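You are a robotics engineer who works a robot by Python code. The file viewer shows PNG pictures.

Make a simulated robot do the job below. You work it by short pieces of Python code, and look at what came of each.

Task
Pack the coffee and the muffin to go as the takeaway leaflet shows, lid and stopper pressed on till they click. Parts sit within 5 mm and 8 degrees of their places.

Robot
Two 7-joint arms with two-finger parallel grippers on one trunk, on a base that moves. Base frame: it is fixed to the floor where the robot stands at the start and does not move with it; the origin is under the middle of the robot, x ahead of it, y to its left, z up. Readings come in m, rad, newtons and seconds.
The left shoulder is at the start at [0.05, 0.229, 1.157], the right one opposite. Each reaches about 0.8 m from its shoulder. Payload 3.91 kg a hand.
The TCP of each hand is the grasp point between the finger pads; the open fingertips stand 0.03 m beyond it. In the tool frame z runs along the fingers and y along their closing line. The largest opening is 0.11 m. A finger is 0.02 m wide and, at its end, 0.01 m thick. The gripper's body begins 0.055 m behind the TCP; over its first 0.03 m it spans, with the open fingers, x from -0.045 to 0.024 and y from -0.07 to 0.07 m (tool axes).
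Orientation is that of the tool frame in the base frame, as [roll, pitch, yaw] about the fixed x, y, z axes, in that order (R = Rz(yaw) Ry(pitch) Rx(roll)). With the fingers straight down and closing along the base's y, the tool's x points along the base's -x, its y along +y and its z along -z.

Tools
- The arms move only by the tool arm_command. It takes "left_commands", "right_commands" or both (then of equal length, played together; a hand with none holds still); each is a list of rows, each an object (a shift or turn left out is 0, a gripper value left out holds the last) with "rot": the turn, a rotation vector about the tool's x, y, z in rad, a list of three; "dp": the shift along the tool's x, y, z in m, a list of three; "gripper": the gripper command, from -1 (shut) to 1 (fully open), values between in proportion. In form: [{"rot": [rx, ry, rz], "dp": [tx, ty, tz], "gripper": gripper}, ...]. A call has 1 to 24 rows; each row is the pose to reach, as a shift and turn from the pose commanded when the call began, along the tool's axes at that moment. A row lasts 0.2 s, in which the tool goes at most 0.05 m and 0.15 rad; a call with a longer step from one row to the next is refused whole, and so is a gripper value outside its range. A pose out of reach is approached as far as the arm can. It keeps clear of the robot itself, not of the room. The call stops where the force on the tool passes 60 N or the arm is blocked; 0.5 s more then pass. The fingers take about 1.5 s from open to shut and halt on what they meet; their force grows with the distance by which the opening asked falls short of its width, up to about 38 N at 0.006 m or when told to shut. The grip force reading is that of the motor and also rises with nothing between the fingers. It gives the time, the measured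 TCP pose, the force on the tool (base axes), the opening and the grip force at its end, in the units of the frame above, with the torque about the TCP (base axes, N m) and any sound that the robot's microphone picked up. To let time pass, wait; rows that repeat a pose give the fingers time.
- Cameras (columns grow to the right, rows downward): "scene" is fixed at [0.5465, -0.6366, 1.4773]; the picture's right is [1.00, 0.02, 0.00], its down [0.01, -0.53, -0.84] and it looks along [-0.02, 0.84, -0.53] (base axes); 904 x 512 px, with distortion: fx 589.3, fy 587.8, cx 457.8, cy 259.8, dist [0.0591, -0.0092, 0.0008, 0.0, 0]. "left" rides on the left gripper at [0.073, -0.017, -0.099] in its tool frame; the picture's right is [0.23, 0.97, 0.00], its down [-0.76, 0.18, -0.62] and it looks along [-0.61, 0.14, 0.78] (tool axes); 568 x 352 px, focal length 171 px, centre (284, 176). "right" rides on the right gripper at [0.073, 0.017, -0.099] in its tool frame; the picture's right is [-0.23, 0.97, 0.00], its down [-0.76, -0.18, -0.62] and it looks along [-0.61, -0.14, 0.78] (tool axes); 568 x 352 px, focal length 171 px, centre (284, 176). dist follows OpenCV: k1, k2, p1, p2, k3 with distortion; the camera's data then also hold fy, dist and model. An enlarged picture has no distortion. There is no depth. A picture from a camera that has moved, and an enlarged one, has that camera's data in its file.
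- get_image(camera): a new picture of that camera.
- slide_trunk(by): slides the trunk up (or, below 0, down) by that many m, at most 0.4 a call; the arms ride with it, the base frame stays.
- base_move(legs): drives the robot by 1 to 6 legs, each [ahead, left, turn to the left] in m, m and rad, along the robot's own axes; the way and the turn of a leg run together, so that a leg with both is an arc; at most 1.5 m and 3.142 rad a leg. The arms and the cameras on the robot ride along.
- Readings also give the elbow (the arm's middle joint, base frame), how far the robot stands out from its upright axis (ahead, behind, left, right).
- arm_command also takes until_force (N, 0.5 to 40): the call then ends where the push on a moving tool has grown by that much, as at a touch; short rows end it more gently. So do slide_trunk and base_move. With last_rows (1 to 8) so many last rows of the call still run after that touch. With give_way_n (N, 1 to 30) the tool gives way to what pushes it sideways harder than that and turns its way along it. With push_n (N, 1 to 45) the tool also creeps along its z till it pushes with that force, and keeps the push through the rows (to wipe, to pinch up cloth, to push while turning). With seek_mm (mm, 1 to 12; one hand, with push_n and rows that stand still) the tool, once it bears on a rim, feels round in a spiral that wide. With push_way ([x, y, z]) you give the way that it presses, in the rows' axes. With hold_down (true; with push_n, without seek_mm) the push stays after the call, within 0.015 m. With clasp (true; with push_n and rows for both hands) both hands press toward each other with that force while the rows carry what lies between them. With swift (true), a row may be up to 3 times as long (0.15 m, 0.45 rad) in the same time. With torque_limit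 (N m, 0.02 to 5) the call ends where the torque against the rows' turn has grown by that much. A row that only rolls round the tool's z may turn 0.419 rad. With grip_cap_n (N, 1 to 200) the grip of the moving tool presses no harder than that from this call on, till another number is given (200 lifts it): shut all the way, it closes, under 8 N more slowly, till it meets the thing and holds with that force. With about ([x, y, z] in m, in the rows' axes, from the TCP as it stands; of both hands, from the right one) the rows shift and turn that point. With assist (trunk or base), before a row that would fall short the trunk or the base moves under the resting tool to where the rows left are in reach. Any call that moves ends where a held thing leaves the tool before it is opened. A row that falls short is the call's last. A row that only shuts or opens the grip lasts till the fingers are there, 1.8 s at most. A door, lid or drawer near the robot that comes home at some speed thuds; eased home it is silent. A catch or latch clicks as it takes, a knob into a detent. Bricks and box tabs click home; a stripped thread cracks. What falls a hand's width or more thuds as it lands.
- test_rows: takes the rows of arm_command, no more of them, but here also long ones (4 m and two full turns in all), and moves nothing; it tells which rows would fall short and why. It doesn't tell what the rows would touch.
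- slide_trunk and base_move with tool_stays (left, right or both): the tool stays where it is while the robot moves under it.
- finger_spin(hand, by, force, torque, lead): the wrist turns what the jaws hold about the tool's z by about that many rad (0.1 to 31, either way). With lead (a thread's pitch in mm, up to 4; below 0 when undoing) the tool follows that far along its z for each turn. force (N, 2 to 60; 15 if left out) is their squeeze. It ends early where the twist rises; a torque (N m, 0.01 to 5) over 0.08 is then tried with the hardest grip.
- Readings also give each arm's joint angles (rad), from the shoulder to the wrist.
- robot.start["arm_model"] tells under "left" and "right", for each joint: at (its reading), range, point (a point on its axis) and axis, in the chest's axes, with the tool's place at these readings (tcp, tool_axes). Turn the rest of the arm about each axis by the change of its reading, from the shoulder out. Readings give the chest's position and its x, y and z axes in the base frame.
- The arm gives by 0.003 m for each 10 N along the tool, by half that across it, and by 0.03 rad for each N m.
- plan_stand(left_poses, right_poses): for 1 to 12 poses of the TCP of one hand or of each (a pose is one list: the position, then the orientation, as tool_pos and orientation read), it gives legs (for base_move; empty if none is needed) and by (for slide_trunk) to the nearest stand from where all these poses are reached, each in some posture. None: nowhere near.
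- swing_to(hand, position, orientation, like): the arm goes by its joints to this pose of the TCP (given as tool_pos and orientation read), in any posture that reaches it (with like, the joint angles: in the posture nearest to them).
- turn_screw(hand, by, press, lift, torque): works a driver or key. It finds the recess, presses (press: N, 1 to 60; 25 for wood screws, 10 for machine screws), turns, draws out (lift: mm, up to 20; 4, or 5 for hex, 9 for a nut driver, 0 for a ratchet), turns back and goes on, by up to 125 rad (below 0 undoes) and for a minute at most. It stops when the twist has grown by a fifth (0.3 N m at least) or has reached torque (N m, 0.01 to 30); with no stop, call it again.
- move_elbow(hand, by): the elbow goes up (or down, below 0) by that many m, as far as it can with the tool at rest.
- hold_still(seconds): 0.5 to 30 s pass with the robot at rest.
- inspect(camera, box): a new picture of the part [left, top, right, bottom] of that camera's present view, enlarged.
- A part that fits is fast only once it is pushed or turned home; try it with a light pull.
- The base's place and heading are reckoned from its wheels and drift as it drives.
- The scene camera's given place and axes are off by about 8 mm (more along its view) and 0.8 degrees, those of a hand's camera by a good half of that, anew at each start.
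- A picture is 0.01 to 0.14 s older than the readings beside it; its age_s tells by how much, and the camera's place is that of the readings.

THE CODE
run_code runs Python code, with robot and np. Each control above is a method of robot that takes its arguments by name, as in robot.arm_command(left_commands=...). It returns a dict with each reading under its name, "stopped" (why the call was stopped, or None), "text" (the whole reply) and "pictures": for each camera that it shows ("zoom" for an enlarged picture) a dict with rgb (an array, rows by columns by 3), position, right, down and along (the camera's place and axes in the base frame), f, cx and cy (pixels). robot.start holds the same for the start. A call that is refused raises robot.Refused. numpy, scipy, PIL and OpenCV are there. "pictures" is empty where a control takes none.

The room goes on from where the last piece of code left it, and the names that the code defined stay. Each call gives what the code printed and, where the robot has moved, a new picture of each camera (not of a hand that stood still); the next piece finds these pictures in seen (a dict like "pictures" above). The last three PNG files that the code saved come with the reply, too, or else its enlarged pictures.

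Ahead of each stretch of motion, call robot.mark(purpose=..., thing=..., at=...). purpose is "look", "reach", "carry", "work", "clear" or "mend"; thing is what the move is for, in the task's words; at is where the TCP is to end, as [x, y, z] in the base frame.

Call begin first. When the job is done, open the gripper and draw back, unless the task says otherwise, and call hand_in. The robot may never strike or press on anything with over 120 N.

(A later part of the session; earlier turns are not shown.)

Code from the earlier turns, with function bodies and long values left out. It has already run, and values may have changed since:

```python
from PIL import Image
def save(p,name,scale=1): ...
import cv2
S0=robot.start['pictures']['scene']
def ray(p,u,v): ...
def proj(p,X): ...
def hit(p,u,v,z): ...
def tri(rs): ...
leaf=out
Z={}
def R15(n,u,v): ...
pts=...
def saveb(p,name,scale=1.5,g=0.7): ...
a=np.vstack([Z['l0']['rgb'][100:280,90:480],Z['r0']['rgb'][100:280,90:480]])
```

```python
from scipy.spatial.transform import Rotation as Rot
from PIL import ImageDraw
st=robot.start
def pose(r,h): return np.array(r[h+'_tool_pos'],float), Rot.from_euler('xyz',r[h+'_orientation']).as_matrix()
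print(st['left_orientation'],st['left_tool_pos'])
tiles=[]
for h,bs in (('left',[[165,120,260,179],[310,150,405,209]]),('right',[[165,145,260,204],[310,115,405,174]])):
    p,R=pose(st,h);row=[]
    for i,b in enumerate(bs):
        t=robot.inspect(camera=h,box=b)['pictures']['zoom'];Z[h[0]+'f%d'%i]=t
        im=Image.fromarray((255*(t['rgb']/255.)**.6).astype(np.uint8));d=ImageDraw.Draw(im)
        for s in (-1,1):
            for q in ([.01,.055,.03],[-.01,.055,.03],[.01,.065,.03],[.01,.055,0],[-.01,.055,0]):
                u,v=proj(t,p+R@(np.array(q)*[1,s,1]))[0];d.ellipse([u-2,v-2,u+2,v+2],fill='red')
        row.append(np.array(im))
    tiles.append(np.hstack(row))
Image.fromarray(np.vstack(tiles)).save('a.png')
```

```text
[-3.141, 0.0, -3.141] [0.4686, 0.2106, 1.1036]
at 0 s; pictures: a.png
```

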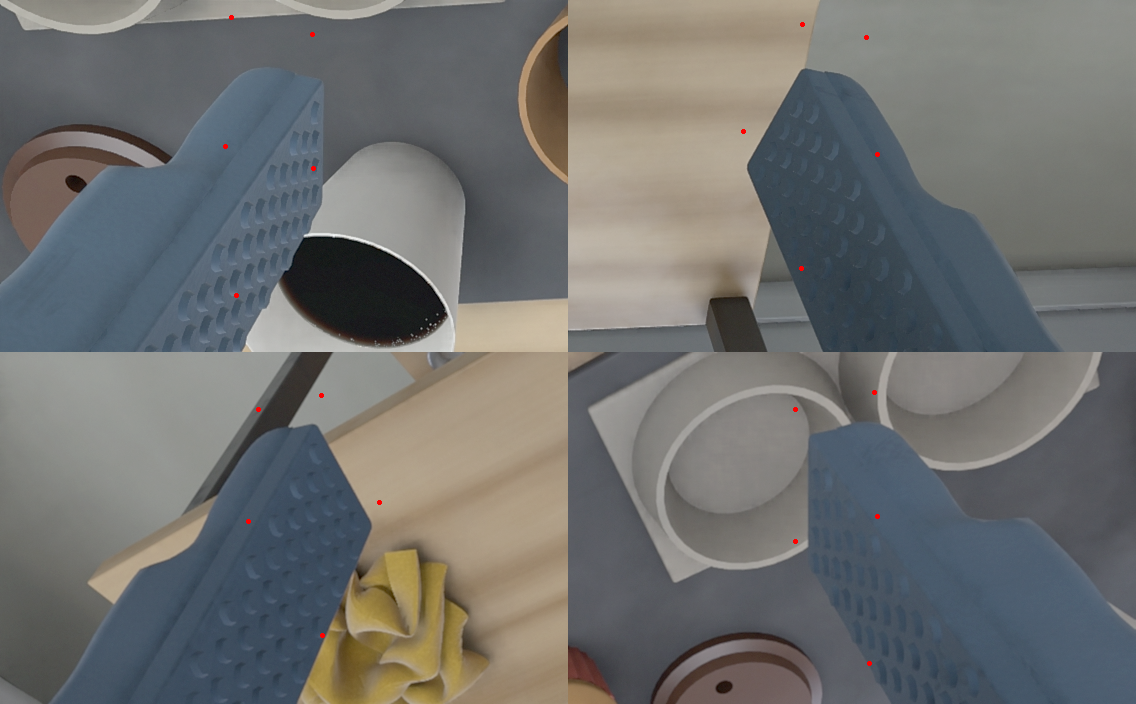

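```python
from scipy.optimize import least_squares
from scipy.ndimage import map_coordinates, gaussian_filter
for k in Z: Z[k]['cam']={'s':'scene','l':'left','r':'right'}[k[0]]
V={'scene':np.zeros(6),'left':np.zeros(6),'right':np.zeros(6),'tip':np.array([.0095,.055,.028])}
PRI={'scene':(np.zeros(6),np.array([.009]*3+[.006,.006,.01])),'left':(np.zeros(6),np.array([.006]*3+[.0035]*3)),'right':(np.zeros(6),np.array([.006]*3+[.0035]*3)),'tip':(np.array([.0095,.055,.028]),np.array([.001,.0005,.003]))}
def cor(p,V_=None):
    c=(V_ or V)[p['cam']]
    M=np.stack([p['right'],p['down'],p['along']],1); M2=M@Rot.from_rotvec(c[:3]).as_matrix()
    q=dict(p);q['position']=np.array(p['position'])+M@c[3:];q['right'],q['down'],q['along']=M2.T
    return q
OBS=[] # (pic key, kind, feature or fn, uv, sigma_rad)
def u15(u,v): return [(u+.5)/1.5-.5,(v+.5)/1.5-.5]
def addp(k,name,uv,s=.001): OBS.append((k,'p',name,np.array(uv,float),s))
def addt(k,P,fn,uv,s=.001): OBS.append((k,'f',(lambda V_,P=P,fn=fn:P[0]+P[1]@np.array(fn(V_))),np.array(uv,float),s))
def circ_res(q,c,uv):
    d=q['along']+((uv[:,:1]-q['cx'])/q['f'])*q['right']+((uv[:,1:]-q['cy'])/q['f'])*q['down']
    H=q['position']+d*((c[2]-q['position'][2])/d[:,2:])
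    a=np.arctan2(H[:,1]-c[1],H[:,0]-c[0])
    def pt(a): return np.stack([c[0]+c[3]*np.cos(a),c[1]+c[3]*np.sin(a),np.full_like(a,c[2])],1)
    A=proj(q,pt(a));T=proj(q,pt(a+1e-3))-A;T/=np.linalg.norm(T,axis=1,keepdims=True)
    return ((uv-A)[:,0]*T[:,1]-(uv-A)[:,1]*T[:,0])
def ores(o,V_,cache):
    k,kind,f,uv,s=o
    if k not in cache: cache[k]=cor(Z[k],V_)
    q=cache[k]
    if kind=='p': return (proj(q,V_[f])[0]-uv)/q['f']/s
    if kind=='f': return (proj(q,f(V_))[0]-uv)/q['f']/s
    if kind=='c': return circ_res(q,V_[f] if isinstance(f,str) else f(V_),uv)/q['f']/s*np.sqrt(6/len(uv))
EXTRA=[]
def solve(free=None,show=True):
    keys=free or list(V)
    def un(x):
        V_=dict(V);i=0
        for k in keys: V_[k]=x[i:i+len(V[k])];i+=len(V[k])
        return V_
    def F(x):
        V_=un(x);c={}
        return np.concatenate([ores(o,V_,c) for o in OBS]+[(V_[k]-m)/s for k,(m,s) in PRI.items()]+[np.atleast_1d(e(V_)) for e in EXTRA])
    r=least_squares(F,np.concatenate([V[k] for k in keys]),x_scale=.001,loss='soft_l1',f_scale=2)
    V.update(un(r.x)); sd=un(np.sqrt(np.diag(np.linalg.pinv(r.jac.T@r.jac))))
    if show:
        print('cost',r.cost)
        for k in keys: print(k,V[k].round(4),'sd',(sd[k]*1000).round(1))
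        for o in OBS:
            e=np.linalg.norm(ores(o,V,{}))
            if e>2.5: print('  big',o[0],o[2] if isinstance(o[2],str) else o[3][:2],round(e,1))
raw={'carFL':[('s1',338,185),('l1',590,72),('r1',513,136)],
'carFR':[('s1',527,729),('l1',245,95),('r1',261,271)],
'carBR':[('s1',947,628),('l1',330,272),('r1',306,363)],
'stop':[('s3',294,553),('l1',138,192),('r1',212,361)],
'hole':[('s3',763,207),('r1',333,420)],
'matFL':[('l1',767,26),('r1',666,27)],
'matFR':[('l1',28,77),('r1',131,319)],
'matBL':[('l1',781,430),('r1',673,341)],
'matBR':[('r1',256,502)]}
for n,l in raw.items():
    V[n]=tri(pts[n])[0] if n in pts else tri([R15(*x) for x in l])[0]
    for k,u,v in l: addp(k,n,u15(u,v),.0007 if k[0]=='s' else .002)
addp('s0','matFL',[192,103]);addp('s0','matFR',[324,505]);addp('s0','matBR',[709,402])
addp('rf1','hole',[724-568,687-352],.001)
PL=pose(st,'left');PR=pose(st,'right')
tp=lambda a,b:(lambda V_:V_['tip']*[a,b,1])
addt('lf0',PL,tp(1,-1),[323,79],.002);addt('lf1',PL,tp(1,1),[803-568,68],.002);addt('lf1',PL,tp(-1,1),[747-568,167],.002)
addt('rf0',PR,tp(1,-1),[316,424-352],.002);addt('rf0',PR,tp(-1,-1),[372,525-352],.002);addt('rf1',PR,tp(1,1),[809-568,434-352],.002)
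addt('sfr',PR,tp(0,1),u15(772,237),.0007);addt('sfr',PR,lambda V_:[0,-.0625,V_['tip'][2]],u15(617,714),.002)
addt('sfl',PL,tp(-1,1),u15(730,407),.0007);addt('sfl',PL,lambda V_:[0,-.0625,V_['tip'][2]],u15(631,709),.0015)
EXTRA.append(lambda V_:np.array([V_[k][2]-V_['matFL'][2] for k in('matFR','matBL','matBR')])/.0007)
EXTRA.append(lambda V_:np.array([V_[k][2]-V_['carFL'][2] for k in('carFR','carBR')])/.0005)
def addc(k,name,l,s=.001,sc=True): OBS.append((k,'c',name,np.array([u15(*x) if sc else x for x in l],float),s))
V['pL']=np.array([.52,.09,.855,.042]);V['pR']=np.array([.548,0,.855,.042]);V['slv']=np.array([.565,.19,.86,.042]);V['cup']=np.array([.66,.11,.92,.04])
addc('s1','pL',[(403,180),(570,65),(732,168),(565,283),(450,252),(690,245),(450,98),(680,92)],.0007)
addc('l1','pL',[(431,170),(490,106),(587,200),(527,266),(560,139),(458,231)],.002)
addc('r1','pL',[(537,228),(493,189),(415,262),(455,303)],.002)
addc('s1','pR',[(499,430),(675,300),(854,420),(680,557),(560,526),(810,507),(545,343),(800,336)],.0007)
addc('l1','pR',[(260,172),(312,119),(423,220),(372,275),(385,153),(295,240)],.002)
addc('r1','pR',[(297,315),(360,258),(340,356)],.002)
addc('s2','slv',[(188,188),(380,70),(573,182),(380,300),(240,262),(520,260),(245,105),(515,103)],.0007)
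addc('l1','slv',[(633,314),(698,254),(767,318),(703,378)],.002)
addc('r1','slv',[(705,250),(670,222),(579,298),(615,329)],.002)
addc('s2','cup',[(640,252),(835,133),(1071,272),(880,395),(700,345),(1020,358),(700,164),(1000,182)],.0007)
addc('l1','cup',[(594,460),(545,502),(468,462),(520,398),(570,415)],.002)
solve()
```

```text
cost 19.63709230597973
scene [-0.0069 -0.0027  0.0105 -0.0058 -0.0019  0.0064] sd [2.5 2.4 2.9 2.1 2.5 3.4]
left [ 0.0046  0.0095 -0.0038 -0.0022 -0.0031 -0.0041] sd [3.3 3.1 1.8 0.6 1.3 1.7]
right [-0.0043 -0.0002  0.0023 -0.0003 -0.0028  0.0002] sd [2.8 2.1 1.8 0.4 1.3 1.7]
tip [0.0096 0.0555 0.0275] sd [0.2 0.4 2. ]
carFL [0.4542 0.1202 0.8161] sd [1.  0.7 2.7]
carFR [ 0.5091 -0.059   0.816 ] sd [1.1 0.8 2.7]
carBR [ 0.6029 -0.0306  0.8163] sd [1.4 0.8 2.7]
stop [ 0.5651 -0.1097  0.8428] sd [1.2 0.8 2.7]
hole [ 0.6616 -0.0126  0.8294] sd [1.6 0.8 2.8]
matFL [0.4132 0.206  0.8118] sd [1.  1.  2.8]
matFR [ 0.5285 -0.1718  0.8115] sd [1.3 1.  2.8]
matBL [0.6572 0.2822 0.8121] sd [1.8 1.6 2.9]
matBR [ 0.773  -0.097   0.8117] sd [2.3 1.2 2.9]
pL [0.515  0.089  0.8482 0.0408] sd [0.9 0.6 2.5 0.2]
pR [0.5419 0.0013 0.8488 0.0406] sd [1.  0.6 2.5 0.2]
slv [0.5599 0.2021 0.8584 0.0397] sd [1.  0.8 2.6 0.2]
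cup [0.6464 0.1164 0.904  0.0395] sd [1.2 0.8 2.5 0.3]
at 0 s; pictures: none, as the robot has not moved
```

```python
def fitc(k,l,c0,fix=(),sc=True):
    q=cor(Z[k]);uv=np.array([u15(*x) if sc else x for x in l],float);c0=np.array(c0,float);fr=[i for i in range(4) if i not in fix]
    def F(x):
        c=c0.copy();c[fr]=x;return circ_res(q,c,uv)
    r=least_squares(F,c0[fr],x_scale=.001);c=c0.copy();c[fr]=r.x;return c,np.abs(r.fun).max().round(1)
zm=.8118
np.set_printoptions(precision=4,suppress=True)
print('slv bot',fitc('s2',[(224,385),(270,433),(380,456),(490,428),(533,380)],[*V['slv'][:2],zm,.034],(0,1)))
print('slv in',fitc('s2',[(199,188),(380,76),(561,182),(380,291)],V['slv'],(2,)))
print('cup bot',fitc('s2',[(692,645),(740,702),(835,725),(920,708),(963,663)],[*V['cup'][:2],zm,.028],(0,1)))
print('coffee',fitc('s2',[(682,322),(745,280),(830,268),(940,293),(1018,353)],[*V['cup'][:2],.88,.035],(0,1)))
print('pR floor',fitc('s1',[(551,500),(600,446),(675,429),(760,451),(803,498)],[*V['pR'][:2],zm,.03],(0,1)))
print('pL floor',fitc('s1',[(458,238),(505,199),(570,185),(640,200),(681,235)],[*V['pL'][:2],zm,.03],(0,1)))
print('pR in',fitc('s1',[(512,430),(675,308),(840,420),(680,547)],V['pR'],(2,)))
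lb,e=fitc('s3',[(654,228),(675,290),(930,402),(1020,372),(1075,305)],[.686,0,zm,.045],(2,));print('lid bot',lb,e)
lt,e=fitc('s3',[(694,170),(740,85),(850,55),(980,90),(1061,210),(1020,286),(910,319),(760,273)],[.686,0,V['hole'][2],.036],(2,));print('lid top',lt,e)
print('lid bot2',fitc('s3',[(654,228),(675,290),(930,402),(1020,372),(1075,305)],[*lt[:2],zm,.045],(0,1)))
print('lid skirt top',fitc('s3',[(653,205),(680,128),(700,293),(925,380),(1030,342),(1088,240),(1060,160)],[*lt[:2],zm,.045],(0,1)))
print('lid dome bot',fitc('s3',[(683,195),(730,286),(910,351),(1010,319),(1060,245)],[*lt[:2],zm,.04],(0,1)))
print('hole',fitc('s3',[(741,206),(762,191),(785,209),(765,224)],[*V['hole'],.004],(2,)))
d=V['hole'][:2]-lt[:2];print('hole dir',np.degrees(np.arctan2(d[1],d[0])),np.linalg.norm(d))
d=V['carFR']-V['carBR'];print('front dir',np.degrees(np.arctan2(d[1],d[0])));d=V['carFL']-V['carFR'];print(np.degrees(np.arctan2(d[1],d[0]))-270)
mb,e=fitc('s3',[(632,630),(680,676),(755,697),(830,672),(865,630)],[.655,-.09,zm,.022],(2,));print('muf bot',mb,e)
print('muf paper top',fitc('s3',[(603,480),(640,543),(720,585),(800,590),(870,558),(905,520)],[*mb[:2],.85,.028],(0,1)))
sb,e=fitc('s3',[(245,665),(262,692),(293,702),(325,692),(341,665)],[.565,-.11,zm,.009],(2,));print('stand bot',sb,e)
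print('stand top',fitc('s3',[(244,610),(262,638),(293,647),(325,638),(343,610)],[*V['stop'][:2],.825,.009],(0,1)))
print('stop flange',fitc('s3',[(253,605),(266,631),(293,639),(322,631),(335,605)],[*V['stop'][:2],.825,.009],(0,1)))
print('stop top',fitc('s3',[(262,556),(294,529),(327,556),(294,582)],[*V['stop'],.006],(2,)))
print('muffin chip',tri([ray(cor(Z['s3']),*u15(775,377)),ray(cor(Z['l1']),*u15(167,361)),ray(cor(Z['r1']),*u15(245,459))]))
print([hit(cor(Z['s3']),*u15(*x),.86) for x in [(596,428),(923,455)]])
Image.fromarray(leaf[480:940,740:1500]).resize((1520,920),Image.LANCZOS).save('a.png')
```

```text
slv bot (array([0.5599, 0.2021, 0.8133, 0.0336]), np.float64(1.5))
slv in (array([0.5601, 0.2025, 0.8584, 0.0371]), np.float64(0.3))
cup bot (array([0.6464, 0.1164, 0.8129, 0.0271]), np.float64(1.0))
coffee (array([0.6464, 0.1164, 0.8754, 0.0345]), np.float64(1.4))
pR floor (array([0.5419, 0.0013, 0.8165, 0.0306]), np.float64(1.0))
pL floor (array([0.515 , 0.089 , 0.8165, 0.0305]), np.float64(0.1))
pR in (array([0.5419, 0.0012, 0.8488, 0.0377]), np.float64(0.5))
lid bot [ 0.6845 -0.0047  0.8118  0.0427] 0.6
lid top [ 0.6848 -0.0063  0.8294  0.036 ] 1.2
lid bot2 (array([ 0.6848, -0.0063,  0.8137,  0.0427]), np.float64(2.4))
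lid skirt top (array([ 0.6848, -0.0063,  0.8208,  0.0429]), np.float64(3.5))
lid dome bot (array([ 0.6848, -0.0063,  0.8225,  0.0374]), np.float64(2.3))
hole (array([ 0.6613, -0.0132,  0.8294,  0.0044]), np.float64(0.1))
hole dir -164.83538849733532 0.024013223402186163
front dir -163.1281576085557
-162.9896096568781
muf bot [ 0.6494 -0.0923  0.8118  0.023 ] 1.4
muf paper top (array([ 0.6494, -0.0923,  0.8462,  0.0279]), np.float64(2.8))
stand bot [ 0.5656 -0.1085  0.8118  0.0088] 0.2
stand top (array([ 0.5651, -0.1097,  0.8287,  0.009 ]), np.float64(0.9))
stop flange (array([ 0.5651, -0.1097,  0.8289,  0.0074]), np.float64(1.5))
stop top (array([ 0.5653, -0.1101,  0.8428,  0.0058]), np.float64(0.1))
muffin chip (array([ 0.6498, -0.0983,  0.8761]), [np.float64(0.0002968613763089532), np.float64(0.0005400304455463689), np.float64(0.00078566981539035)])
[array([ 0.6194, -0.0956,  0.86  ]), array([ 0.677 , -0.1014,  0.86  ])]
at 0 s; pictures: a.png
```

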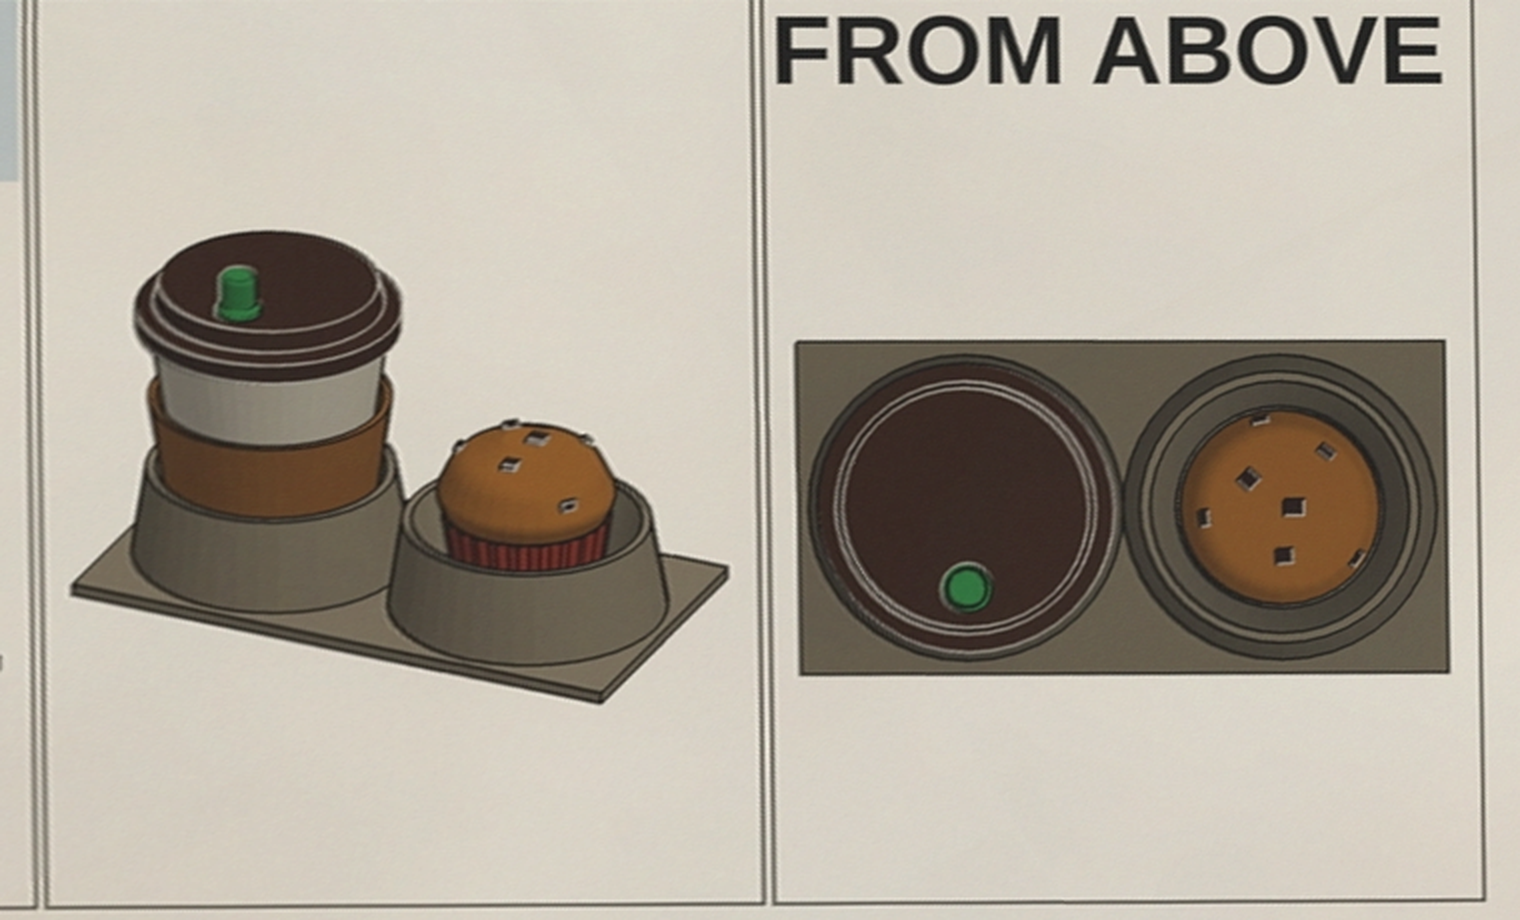

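```python
D=[np.pi,0,np.pi]
def ori(yaw): return [np.pi,0,np.pi+np.radians(yaw)]
r=robot.plan_stand(left_poses=[[.56,.202,.869]+D,[.646,.116,.913]+D,[.646,.116,1.0]+D,[.515,.089,.885]+D,[.515,.089,1.0]+D],right_poses=[[.685,-.006,.842]+D,[.685,-.006,.9]+D,[.515,.089,.93]+D,[.565,-.11,.86]+D,[.649,-.095,.875]+D,[.542,.001,.88]+D])
print(r['text'])
Z['r2']=robot.inspect(camera='right',box=[200,0,500,170])['pictures']['zoom'];Z['r2']['cam']='right';saveb(Z['r2'],'a.png',2)
Z['s4']=robot.inspect(camera='scene',box=[100,260,540,512])['pictures']['zoom'];Z['s4']['cam']='scene';saveb(Z['s4'],'b.png',1.5)
```

```text
legs: [[0.15, 0.0, 0.0]]
by: -0.1
at 0 s; pictures: scene, a.png, b.png
```

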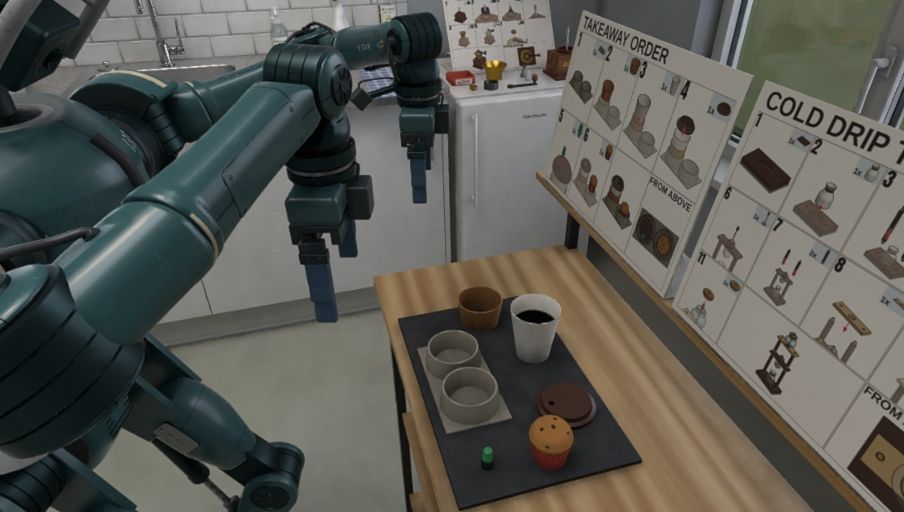

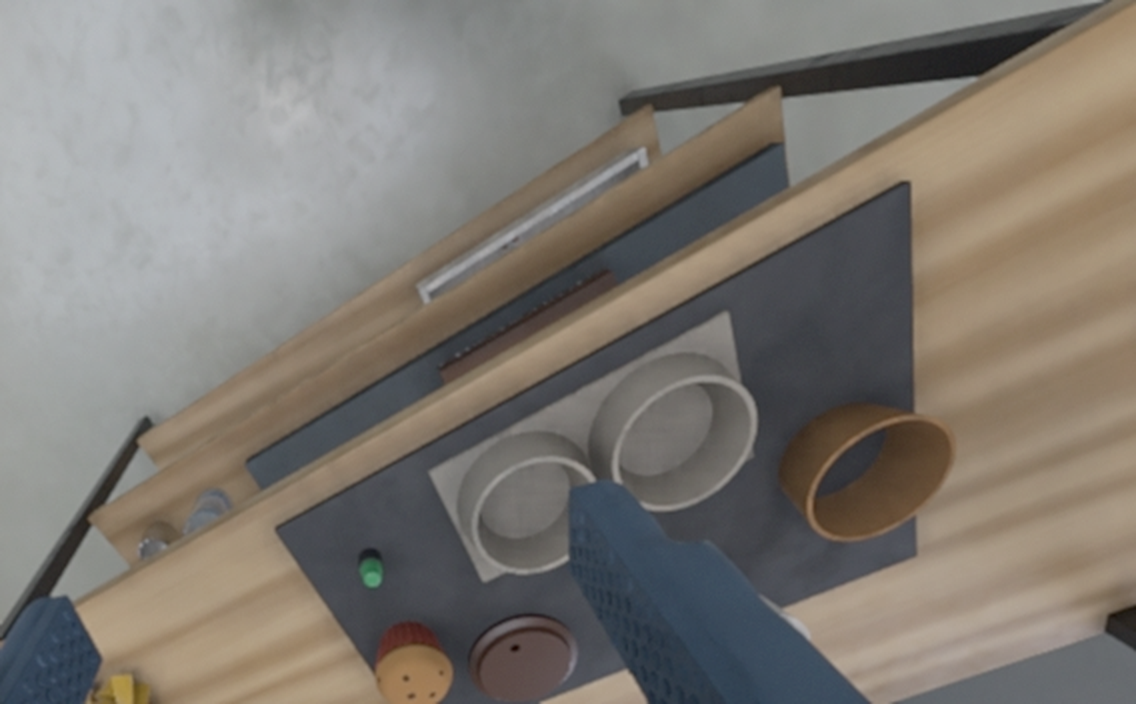

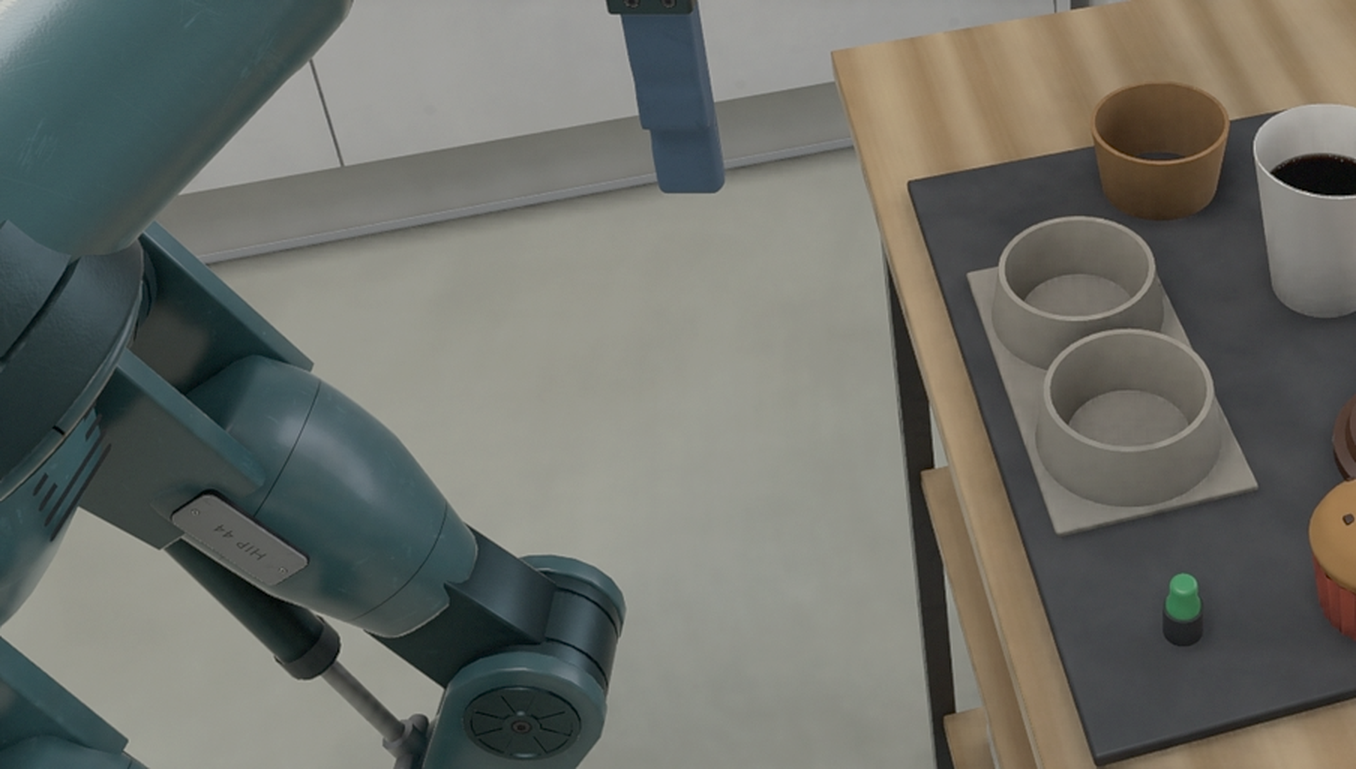

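```python
q=cor(Z['s4'])
for uv,ys in (((521,727),(-.05,-.07)),((625,610),(.04,.06)),((607,715),(-.05,-.06))):
    o,d=ray(q,*u15(*uv))
    for y in ys: print(uv,o+d*(y-o[1])/d[1])
qr=cor(Z['r2'])
print('shelf1',tri([ray(q,*u15(921,471)),ray(qr,781/2,85/2)]))
print('shelf2',tri([ray(q,*u15(944,716)),ray(qr,652/2,104/2)]))
print('table',hit(q,*u15(832,52),.807),hit(q,*u15(1062,768),.807),'leg',hit(qr,310,53,0))
for k in('l0','r0'):
    for z in(0,.25): print(k,z,[hit(cor(Z[k]),u,0,z)[:2].round(2).tolist() for u in (150,200,250,300,350,400)])
AM=st['arm_model']
for h in AM:
    P=np.array(AM[h]['point']);print(np.linalg.norm(P[3]-P[1]),np.linalg.norm(P[5]-P[3]))
```

```text
(521, 727) [ 0.2286 -0.05    0.657 ]
(521, 727) [ 0.2394 -0.07    0.6852]
(625, 610) [0.2585 0.04   0.6365]
(625, 610) [0.2501 0.06   0.6114]
(607, 715) [ 0.2748 -0.05    0.6674]
(607, 715) [ 0.2794 -0.06    0.6813]
shelf1 (array([0.3842, 0.3393, 0.425 ]), [np.float64(3.45115252964532e-05), np.float64(3.451152529658069e-05)])
shelf2 (array([0.386 , 0.3389, 0.128 ]), [np.float64(0.00041572122019999027), np.float64(0.00041572122019992023)])
table [0.3486 0.3473 0.807 ] [ 0.5143 -0.1737  0.807 ] leg [0.3849 0.3443 0.    ]
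l0 0 [[0.4, -0.48], [0.34, -0.24], [0.28, -0.0], [0.22, 0.24], [0.16, 0.48], [0.1, 0.72]]
l0 0.25 [[0.39, -0.34], [0.35, -0.15], [0.3, 0.04], [0.26, 0.23], [0.21, 0.42], [0.16, 0.61]]
r0 0 [[0.02, -0.71], [0.08, -0.47], [0.14, -0.22], [0.2, 0.02], [0.26, 0.27], [0.32, 0.52]]
r0 0.25 [[0.08, -0.59], [0.13, -0.39], [0.18, -0.2], [0.22, 0.0], [0.27, 0.2], [0.32, 0.39]]
0.3106526677818815 0.30063401337839335
0.3106343509658904 0.3006785326557252
at 0 s; pictures: none, as the robot has not moved
```

```python
Z['S0']=dict(S0,cam='scene')
qs=cor(Z['S0']);ql=cor(Z['l0']);qr=cor(Z['r0'])
# ledge front edge: plane from left camera (line), intersect scene rays
o,d1=ray(ql,0,243);_,d2=ray(ql,350,231);n=np.cross(d1,d2)
for uv in ((536,174),(660,304),(800,445)):
    o2,d=ray(qs,*uv);print(o2+d*((o-o2)@n)/(d@n))
from scipy.interpolate import make_interp_spline, BSpline
from scipy.spatial.transform import Slerp
last=dict(st)
def Rdown(yaw): return Rot.from_euler('xyz',ori(yaw)).as_matrix()
def curve(ps,rad=.04):
    # polyline with rounded corners
    ps=[np.array(p,float) for p in ps];out=[ps[0]]
    rads=rad if np.ndim(rad) else [rad]*len(ps)
    for i in range(1,len(ps)-1):
        a,b,c=ps[i-1:i+2];la=np.linalg.norm(b-a);lc=np.linalg.norm(c-b)
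        ra=min(rads[i-1],la*(.5 if i>1 else .9));rc=min(rads[i-1],lc*(.5 if i<len(ps)-2 else .9))
        A=b+(a-b)*ra/la;C=b+(c-b)*rc/lc
        for t in np.linspace(0,1,20): out.append((1-t)**2*A+2*t*(1-t)*b+t*t*C)
    out.append(ps[-1]);out=np.array(out);s=np.r_[0,np.cumsum(np.linalg.norm(np.diff(out,axis=0),axis=1))]
    return out,s
def prof(n,ramp=.3):
    t=(np.arange(n)+.5)/n;v=np.minimum(1,np.minimum(t,1-t)/ramp);v=np.sin(v*np.pi/2);return np.cumsum(v)/v.sum()
def rows(h,ps,R1=None,n=None,g=None,rad=.04,step=.035,rw=(0,1),gw=(0,1),g0=None):
    p0,R0=pose(last,h);c,s=curve([p0]+list(ps),rad)
    rv=Rot.from_matrix(R0.T@R1).as_rotvec() if R1 is not None else np.zeros(3)
    if n is None: n=int(min(24,max(2,np.ceil(max(s[-1]/step,np.linalg.norm(rv)/.11/(rw[1]-rw[0]))*1.3))))
    out=[]
    for f in prof(n):
        p=np.array([np.interp(f*s[-1],s,c[:,i]) for i in range(3)])
        fr=np.clip((f-rw[0])/(rw[1]-rw[0]),0,1)
        r={'dp':(R0.T@(p-p0)).tolist(),'rot':(rv*fr).tolist()}
        if g is not None:
            r['gripper']=float(g if g0 is None else g0+(g-g0)*np.clip((f-gw[0])/(gw[1]-gw[0]),0,1))
        out.append(r)
    return out
def G(w): return float(np.clip(w/.055-1,-1,1))
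def upd(r,hs=('left','right')):
    last.update(r)
    print('t',r['t'],'stopped',r['stopped'])
    for h in hs:
        if h+'_tool_pos' in r: print(h,r[h+'_tool_pos'],r[h+'_orientation'],'F',r[h+'_force'],'M',r[h+'_moment'],'w',r[h+'_width'],'gf',r[h+'_finger_force'],'q',r[h+'_joint angles'])
    ex=[l for l in r['text'].split('\n') if not l.startswith(('left_','right_','t:','trunk','stands','chest axes'))]
    print(ex);return r
def go(h,rs,**kw): return upd(robot.arm_command(**{h+'_commands':rs},**kw),(h,))
```

```text
[0.6795 0.4941 0.9641]
[0.811  0.0467 0.9659]
[ 0.8913 -0.1932  0.9607]
at 0 s; pictures: none, as the robot has not moved
```

```python
robot.mark(purpose='reach',thing='cup sleeve',at=[.565,.262,1.104])
r=upd(robot.base_move(legs=[[0.12,0,0.10]]))
```

```text
t 1.5 stopped None
left [0.5667, 0.2639, 1.1023] [-3.141, 0.0, -3.04] F [0.2, 1.1, 0.4] M [0.02, 0.0, 0.03] w 0.11 gf 0.0 q [1.81, 0.771, -1.47, 1.662, -1.37, 1.82, -2.217]
right [0.5309, -0.0638, 1.1369] [3.141, -0.001, -3.044] F [0.4, 0.2, -0.1] M [-0.02, 0.01, 0.0] w 0.11 gf 0.1 q [1.923, 0.59, -1.449, 1.813, -1.203, 1.798, -1.855]
['robot x, y, heading: [0.1166, 0.0045, 0.096]', 'chest position: [0.1192, 0.006, 1.1572]']
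at 2 s; pictures: scene, right, left
```

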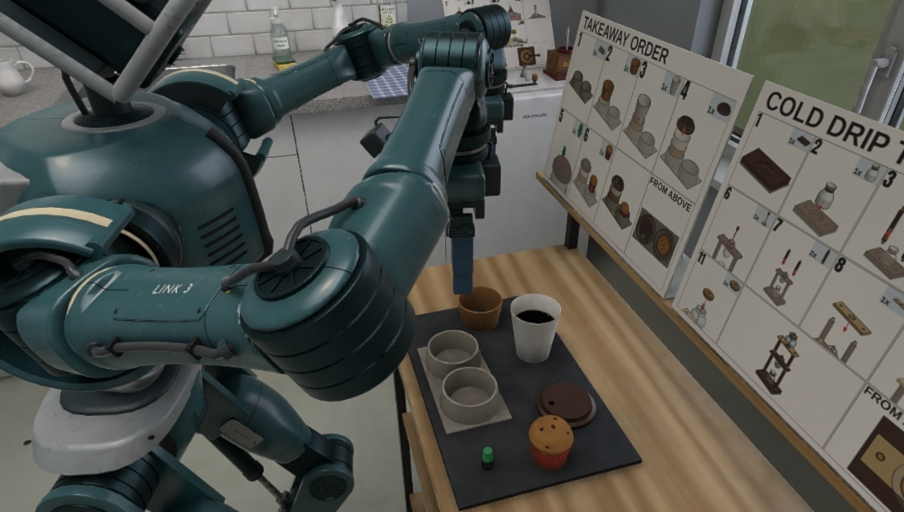

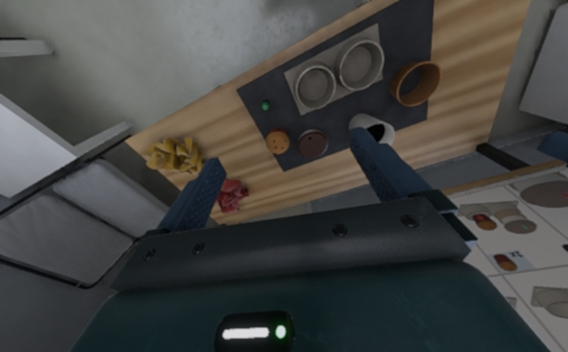

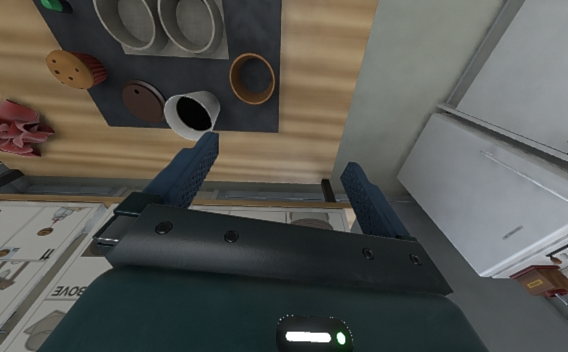

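```python
cnt=[0]
def snap(cam):
    p=robot.get_image(camera=cam)['pictures'][cam];p['cam']=cam;return p
def zoom(cam,X,zf=6,key=None,base=None):
    p=base or snap(cam);H,W=p['rgb'].shape[:2];u,v=proj(cor(p),X)[0];w=W/zf/2;h=H/zf/2
    if not(0<u<W and 0<v<H): return None
    u=np.clip(u,w,W-w);v=np.clip(v,h,H-h)
    t=robot.inspect(camera=cam,box=[int(round(u-w)),int(round(v-h)),int(round(u+w)),int(round(v+h))])['pictures']['zoom'];t['cam']=cam
    if key is None: cnt[0]+=1;key='%s_%d'%(cam[0],cnt[0])
    Z[key]=t;return key
def montage(items,name='a.png',S=100,sc=3,cols=5):
    global TILES;TILES=[];ims=[]
    for cam,n in items:
        X=V[n][:3] if isinstance(n,str) else n
        k=zoom(cam,X)
        if k is None: continue
        u,v=proj(cor(Z[k]),X)[0]
        M=np.array([[sc,0,sc*(S/2-u)],[0,sc,sc*(S/2-v)]]);a=cv2.warpAffine(Z[k]['rgb'],M,(S*sc,S*sc),flags=cv2.INTER_CUBIC)
        im=Image.fromarray((255*(a/255.)**.65).astype(np.uint8));d=ImageDraw.Draw(im);c=S*sc/2
        d.ellipse([c-1,c-1,c+1,c+1],fill='red');d.text((3,3),'%d %s %s'%(len(ims),k,n if isinstance(n,str) else ''),fill='yellow');d.rectangle([0,0,S*sc,S*sc],outline='black')
        i=len(ims);TILES.append((k,n,np.array([u,v]),np.array([(i%cols)*S*sc+c,(i//cols)*S*sc+c]),sc));ims.append(im)
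    out=Image.new('RGB',(min(cols,len(ims))*S*sc,((len(ims)-1)//cols+1)*S*sc))
    for i,im in enumerate(ims): out.paste(im,((i%cols)*S*sc,(i//cols)*S*sc))
    out.save(name)
def tuv(i,x,y):
    k,n,uv,c,sc=TILES[i];return uv+(np.array([x,y])-c)/sc
V['chip']=np.array([.6498,-.0983,.8761]);addp('s3','chip',u15(775,377),.0007)
V['carBL']=V['carFL']+V['carBR']-V['carFR']
OLD=[k for k in Z if Z[k]['cam']!='scene']
montage([(c,n) for c in('left','right') for n in('carFL','carFR','carBR','carBL','stop','hole','chip','matFL','matFR','matBL','matBR')])
```

```text
at 2 s; pictures: a.png
```

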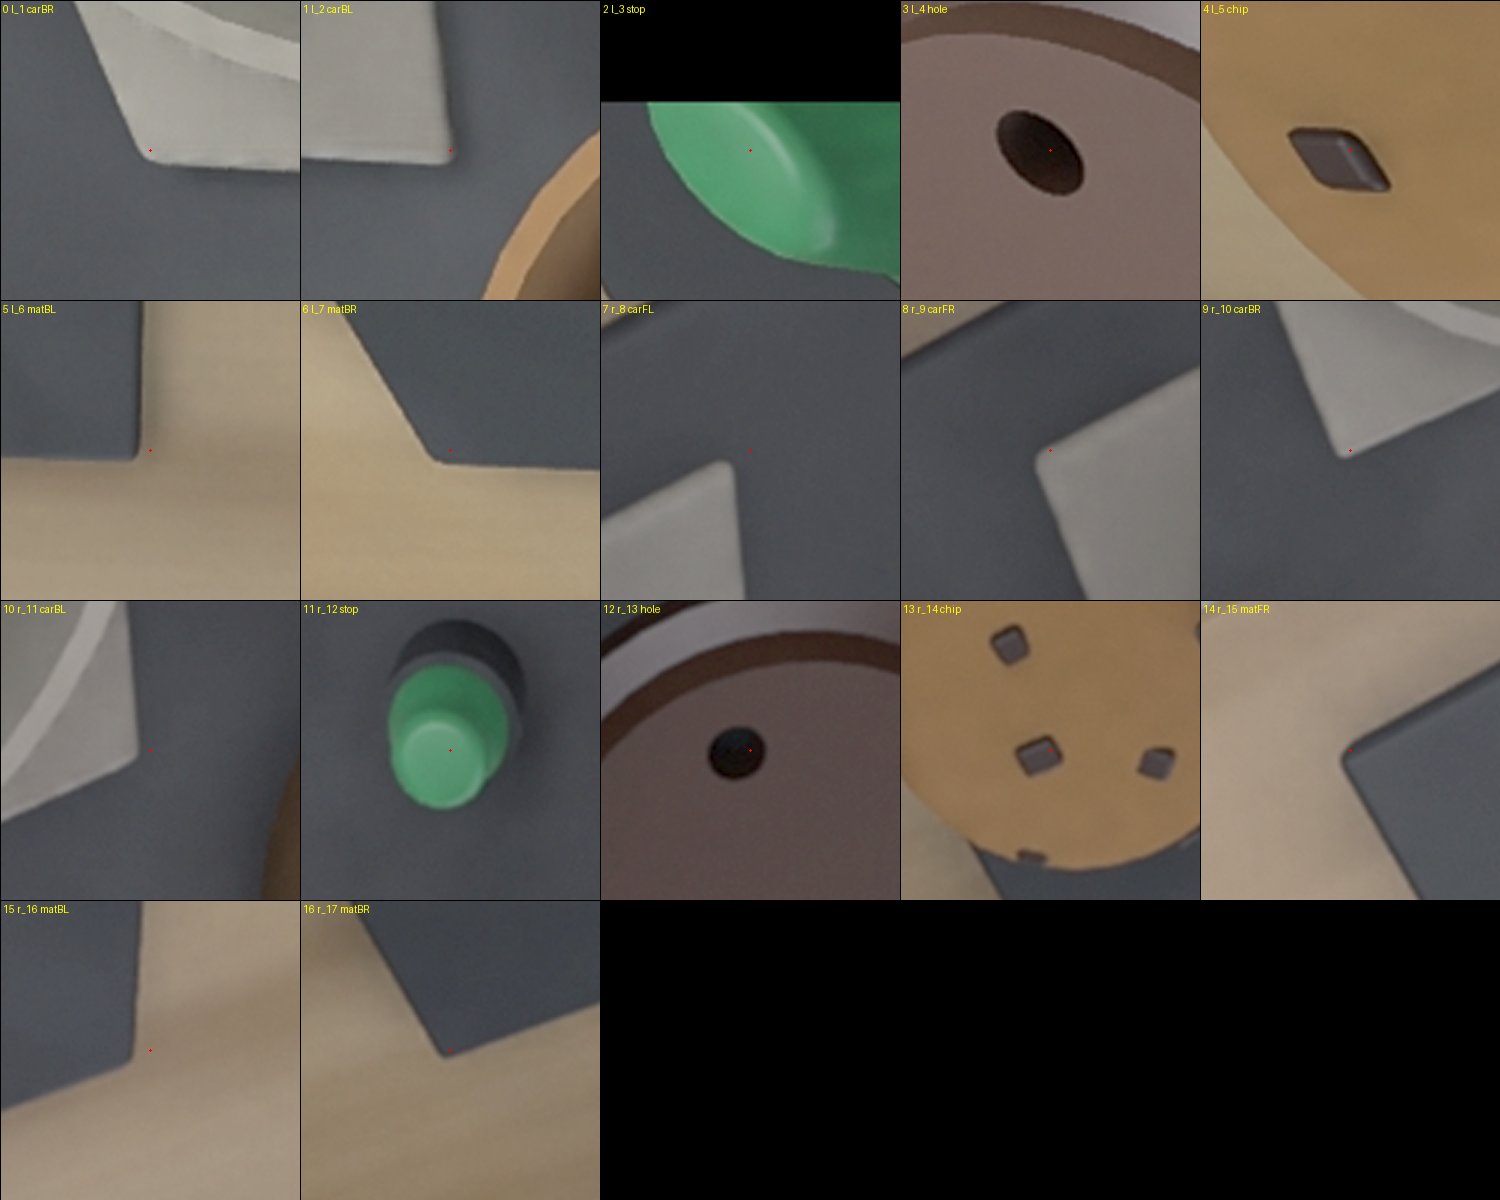

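```python
V['drift']=np.zeros(3);PRI['drift']=(np.zeros(3),np.array([.002,.002,.003]))
def cor(p,V_=None):
    V_=V_ or V;c=V_[p['cam']]
    M=np.stack([p['right'],p['down'],p['along']],1);pos=np.array(p['position'])
    if 'shot' in p: c=c+V_[p['shot']]
    M2=M@Rot.from_rotvec(c[:3]).as_matrix();pos=pos+M@c[3:]
    if p.get('old'):
        d=V_['drift'];Rz=Rot.from_rotvec([0,0,d[2]]).as_matrix();M2=Rz@M2;pos=Rz@pos+[d[0],d[1],0]
    q=dict(p);q['position']=pos;q['right'],q['down'],q['along']=M2.T
    return q
def shot(k,name):
    if Z[k]['cam']=='scene': return
    name='sh_'+Z[k]['cam'][0]+name;Z[k]['shot']=name
    if name not in V: V[name]=np.zeros(6);PRI[name]=(np.zeros(6),np.array([.001]*3+[.0005]*3))
for k in('l1','r1'): Z[k]['old']=True;shot(k,'0')
OBS[:]=[o for o in OBS if not(o[0]=='rf1' and o[1]=='p')]
def take(d,name,s=.001):
    for i,xy in d.items():
        k,n=TILES[i][:2];shot(k,name);addp(k,n,tuv(i,*xy),s)
take({0:(146,160),1:(452,164),3:(1040,153),4:(1328,158),5:(137,461),6:(434,462),7:(731,459),8:(1035,459),9:(1341,459),10:(139,757),11:(439,762),12:(737,753),13:(1039,758),14:(1342,760),15:(133,1061),16:(443,1059)},'1')
EXTRA.append(lambda V_:(V_['carFL']+V_['carBR']-V_['carFR']-V_['carBL'])/.0005)
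solve()
rl=rows('left',[[*V['slv'][:2],.97],[*V['slv'][:2],.925]],Rdown(0));print(len(rl))
rr=rows('right',[[.66,-.11,1.03]],Rdown(20),n=len(rl))
print(robot.test_rows(left_commands=rl,right_commands=rr)['text'])
```

```text
cost 23.50588401757671
scene [-0.0082 -0.0036  0.0105 -0.0046 -0.0024  0.0035] sd [2.3 2.4 2.5 2.1 2.4 3.1]
left [ 0.0057  0.0118 -0.0039 -0.0026 -0.0032 -0.0044] sd [3.3 2.5 1.7 0.4 1.3 1.7]
right [-0.0039 -0.0005  0.0022 -0.0003 -0.0029 -0.0002] sd [2.8 2.1 1.7 0.4 1.3 1.7]
tip [0.0096 0.0558 0.028 ] sd [0.2 0.4 2. ]
carFL [0.4543 0.1195 0.8151] sd [0.8 0.7 2.5]
carFR [ 0.5094 -0.0604  0.8151] sd [0.9 0.7 2.5]
carBR [ 0.6037 -0.0314  0.8152] sd [1.1 0.7 2.5]
stop [ 0.566  -0.111   0.8421] sd [1.  0.8 2.5]
hole [ 0.6621 -0.0138  0.8283] sd [1.2 0.7 2.5]
matFL [0.4133 0.2052 0.8112] sd [0.9 1.  2.6]
matFR [ 0.5291 -0.1731  0.8107] sd [1.  1.  2.6]
matBL [0.6584 0.2815 0.8114] sd [1.2 1.  2.7]
matBR [ 0.7745 -0.0983  0.8113] sd [1.7 0.9 2.7]
pL [0.5154 0.0881 0.8475 0.0409] sd [0.8 0.7 2.4 0.2]
pR [0.5424 0.0003 0.8481 0.0406] sd [0.9 0.7 2.4 0.2]
slv [0.5603 0.2014 0.8578 0.0398] sd [0.9 0.9 2.5 0.2]
cup [0.6471 0.1157 0.9034 0.0396] sd [1.  0.8 2.4 0.3]
chip [ 0.6506 -0.0996  0.876 ] sd [1.1 0.8 2.4]
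carBL [0.5486 0.1488 0.8151] sd [0.9 0.7 2.5]
drift [ 0.0005 -0.0009 -0.0002] sd [0.8 1.  1.5]
sh_l0 [-0.0002 -0.0001  0.      0.      0.0002 -0.0001] sd [0.9 0.9 0.9 0.5 0.5 0.5]
sh_r0 [-0.0003 -0.0002 -0.0003 -0.0001  0.0001 -0.0001] sd [0.9 0.9 0.9 0.5 0.5 0.5]
sh_l1 [ 0.0003  0.0003  0.     -0.     -0.0002  0.    ] sd [1.  0.9 0.9 0.5 0.5 0.5]
sh_r1 [ 0.0001  0.0003  0.0004  0.0003  0.     -0.0001] sd [0.9 0.9 0.9 0.5 0.4 0.4]
8
every row is in reach
at 2 s; pictures: scene
```

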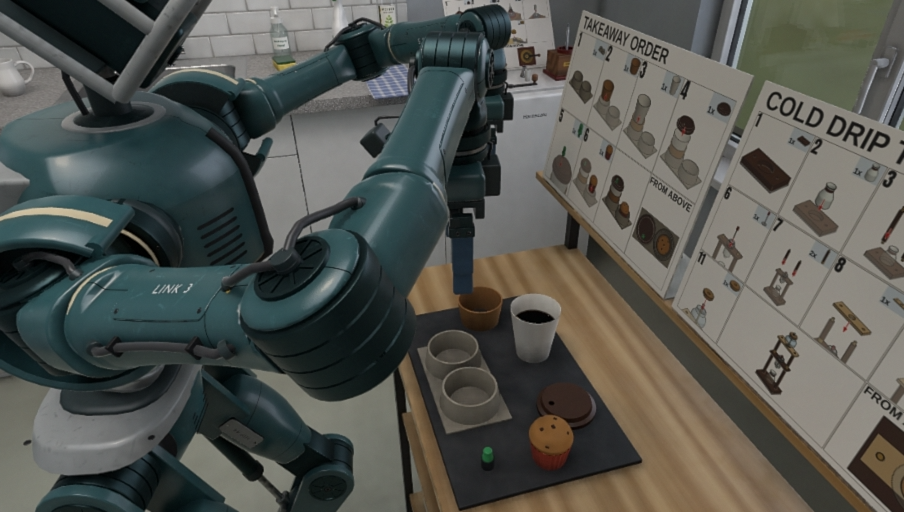

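```python
rl=rows('left',[[*V['slv'][:2],.97],[*V['slv'][:2],.915]],Rdown(6),n=9)
rr=rows('right',[[.60,-.115,1.07]],Rdown(0),n=len(rl))
robot.mark(purpose='reach',thing='cup sleeve',at=[*map(float,V['slv'][:2]),.87])
r=upd(robot.arm_command(left_commands=rl,right_commands=rr))
def overlay(k,cs=(),ps=(),name='a.png',sc=2,g=.7):
    t=Z[k];q=cor(t);im=Image.fromarray((255*(t['rgb']/255.)**g).astype(np.uint8));im=im.resize((int(im.width*sc),int(im.height*sc)),Image.LANCZOS);d=ImageDraw.Draw(im)
    a=np.linspace(0,2*np.pi,48,endpoint=False)
    for c in cs:
        for u,v in (proj(q,np.stack([c[0]+c[3]*np.cos(a),c[1]+c[3]*np.sin(a),np.full_like(a,c[2])],1))+.5)*sc-.5: d.ellipse([u-1,v-1,u+1,v+1],fill='red')
    for p in ps:
        u,v=(proj(q,p)[0]+.5)*sc-.5;d.ellipse([u-2,v-2,u+2,v+2],fill='yellow')
    im.save(name)
def tips(h):
    p,R=pose(last,h);w=last[h+'_width']/2+V['tip'][1]-.055
    return [p+R@np.array([a*V['tip'][0],b*w,V['tip'][2]]) for a in(-1,1) for b in(-1,1)]
k1=zoom('left',V['slv'][:3],2.5);overlay(k1,[V['slv'],V['cup']],tips('left'))
k2=zoom('scene',V['slv'][:3]+[0,0,.015],5);overlay(k2,[V['slv'],V['cup']],tips('left')+tips('right'),'b.png',1.5);print(k1,k2)
```

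```text
t 3.9 stopped None
left [0.56, 0.2005, 0.915] [-3.141, 0.0, -3.04] F [-0.2, -0.3, -0.9] M [0.02, 0.01, 0.02] w 0.11 gf 0.1 q [1.506, 0.675, -1.644, 1.772, -1.644, 1.47, -2.039]
right [0.6013, -0.117, 1.0688] [3.139, 0.0, 3.141] F [-0.1, -0.3, 0.0] M [0.0, 0.02, 0.01] w 0.11 gf 0.1 q [1.787, 0.696, -1.529, 1.7, -1.379, 1.724, -2.019]
["left joints allow a turn about the tool's z of: [0.873, -5.061]", "right joints allow a turn about the tool's z of: [5.061, -0.873]", 'robot x, y, heading: [0.1171, 0.0045, 0.096]', 'chest position: [0.1199, 0.0063, 1.1549]']
l_18 s_19
at 4 s; pictures: scene, right, left, a.png, b.png
```

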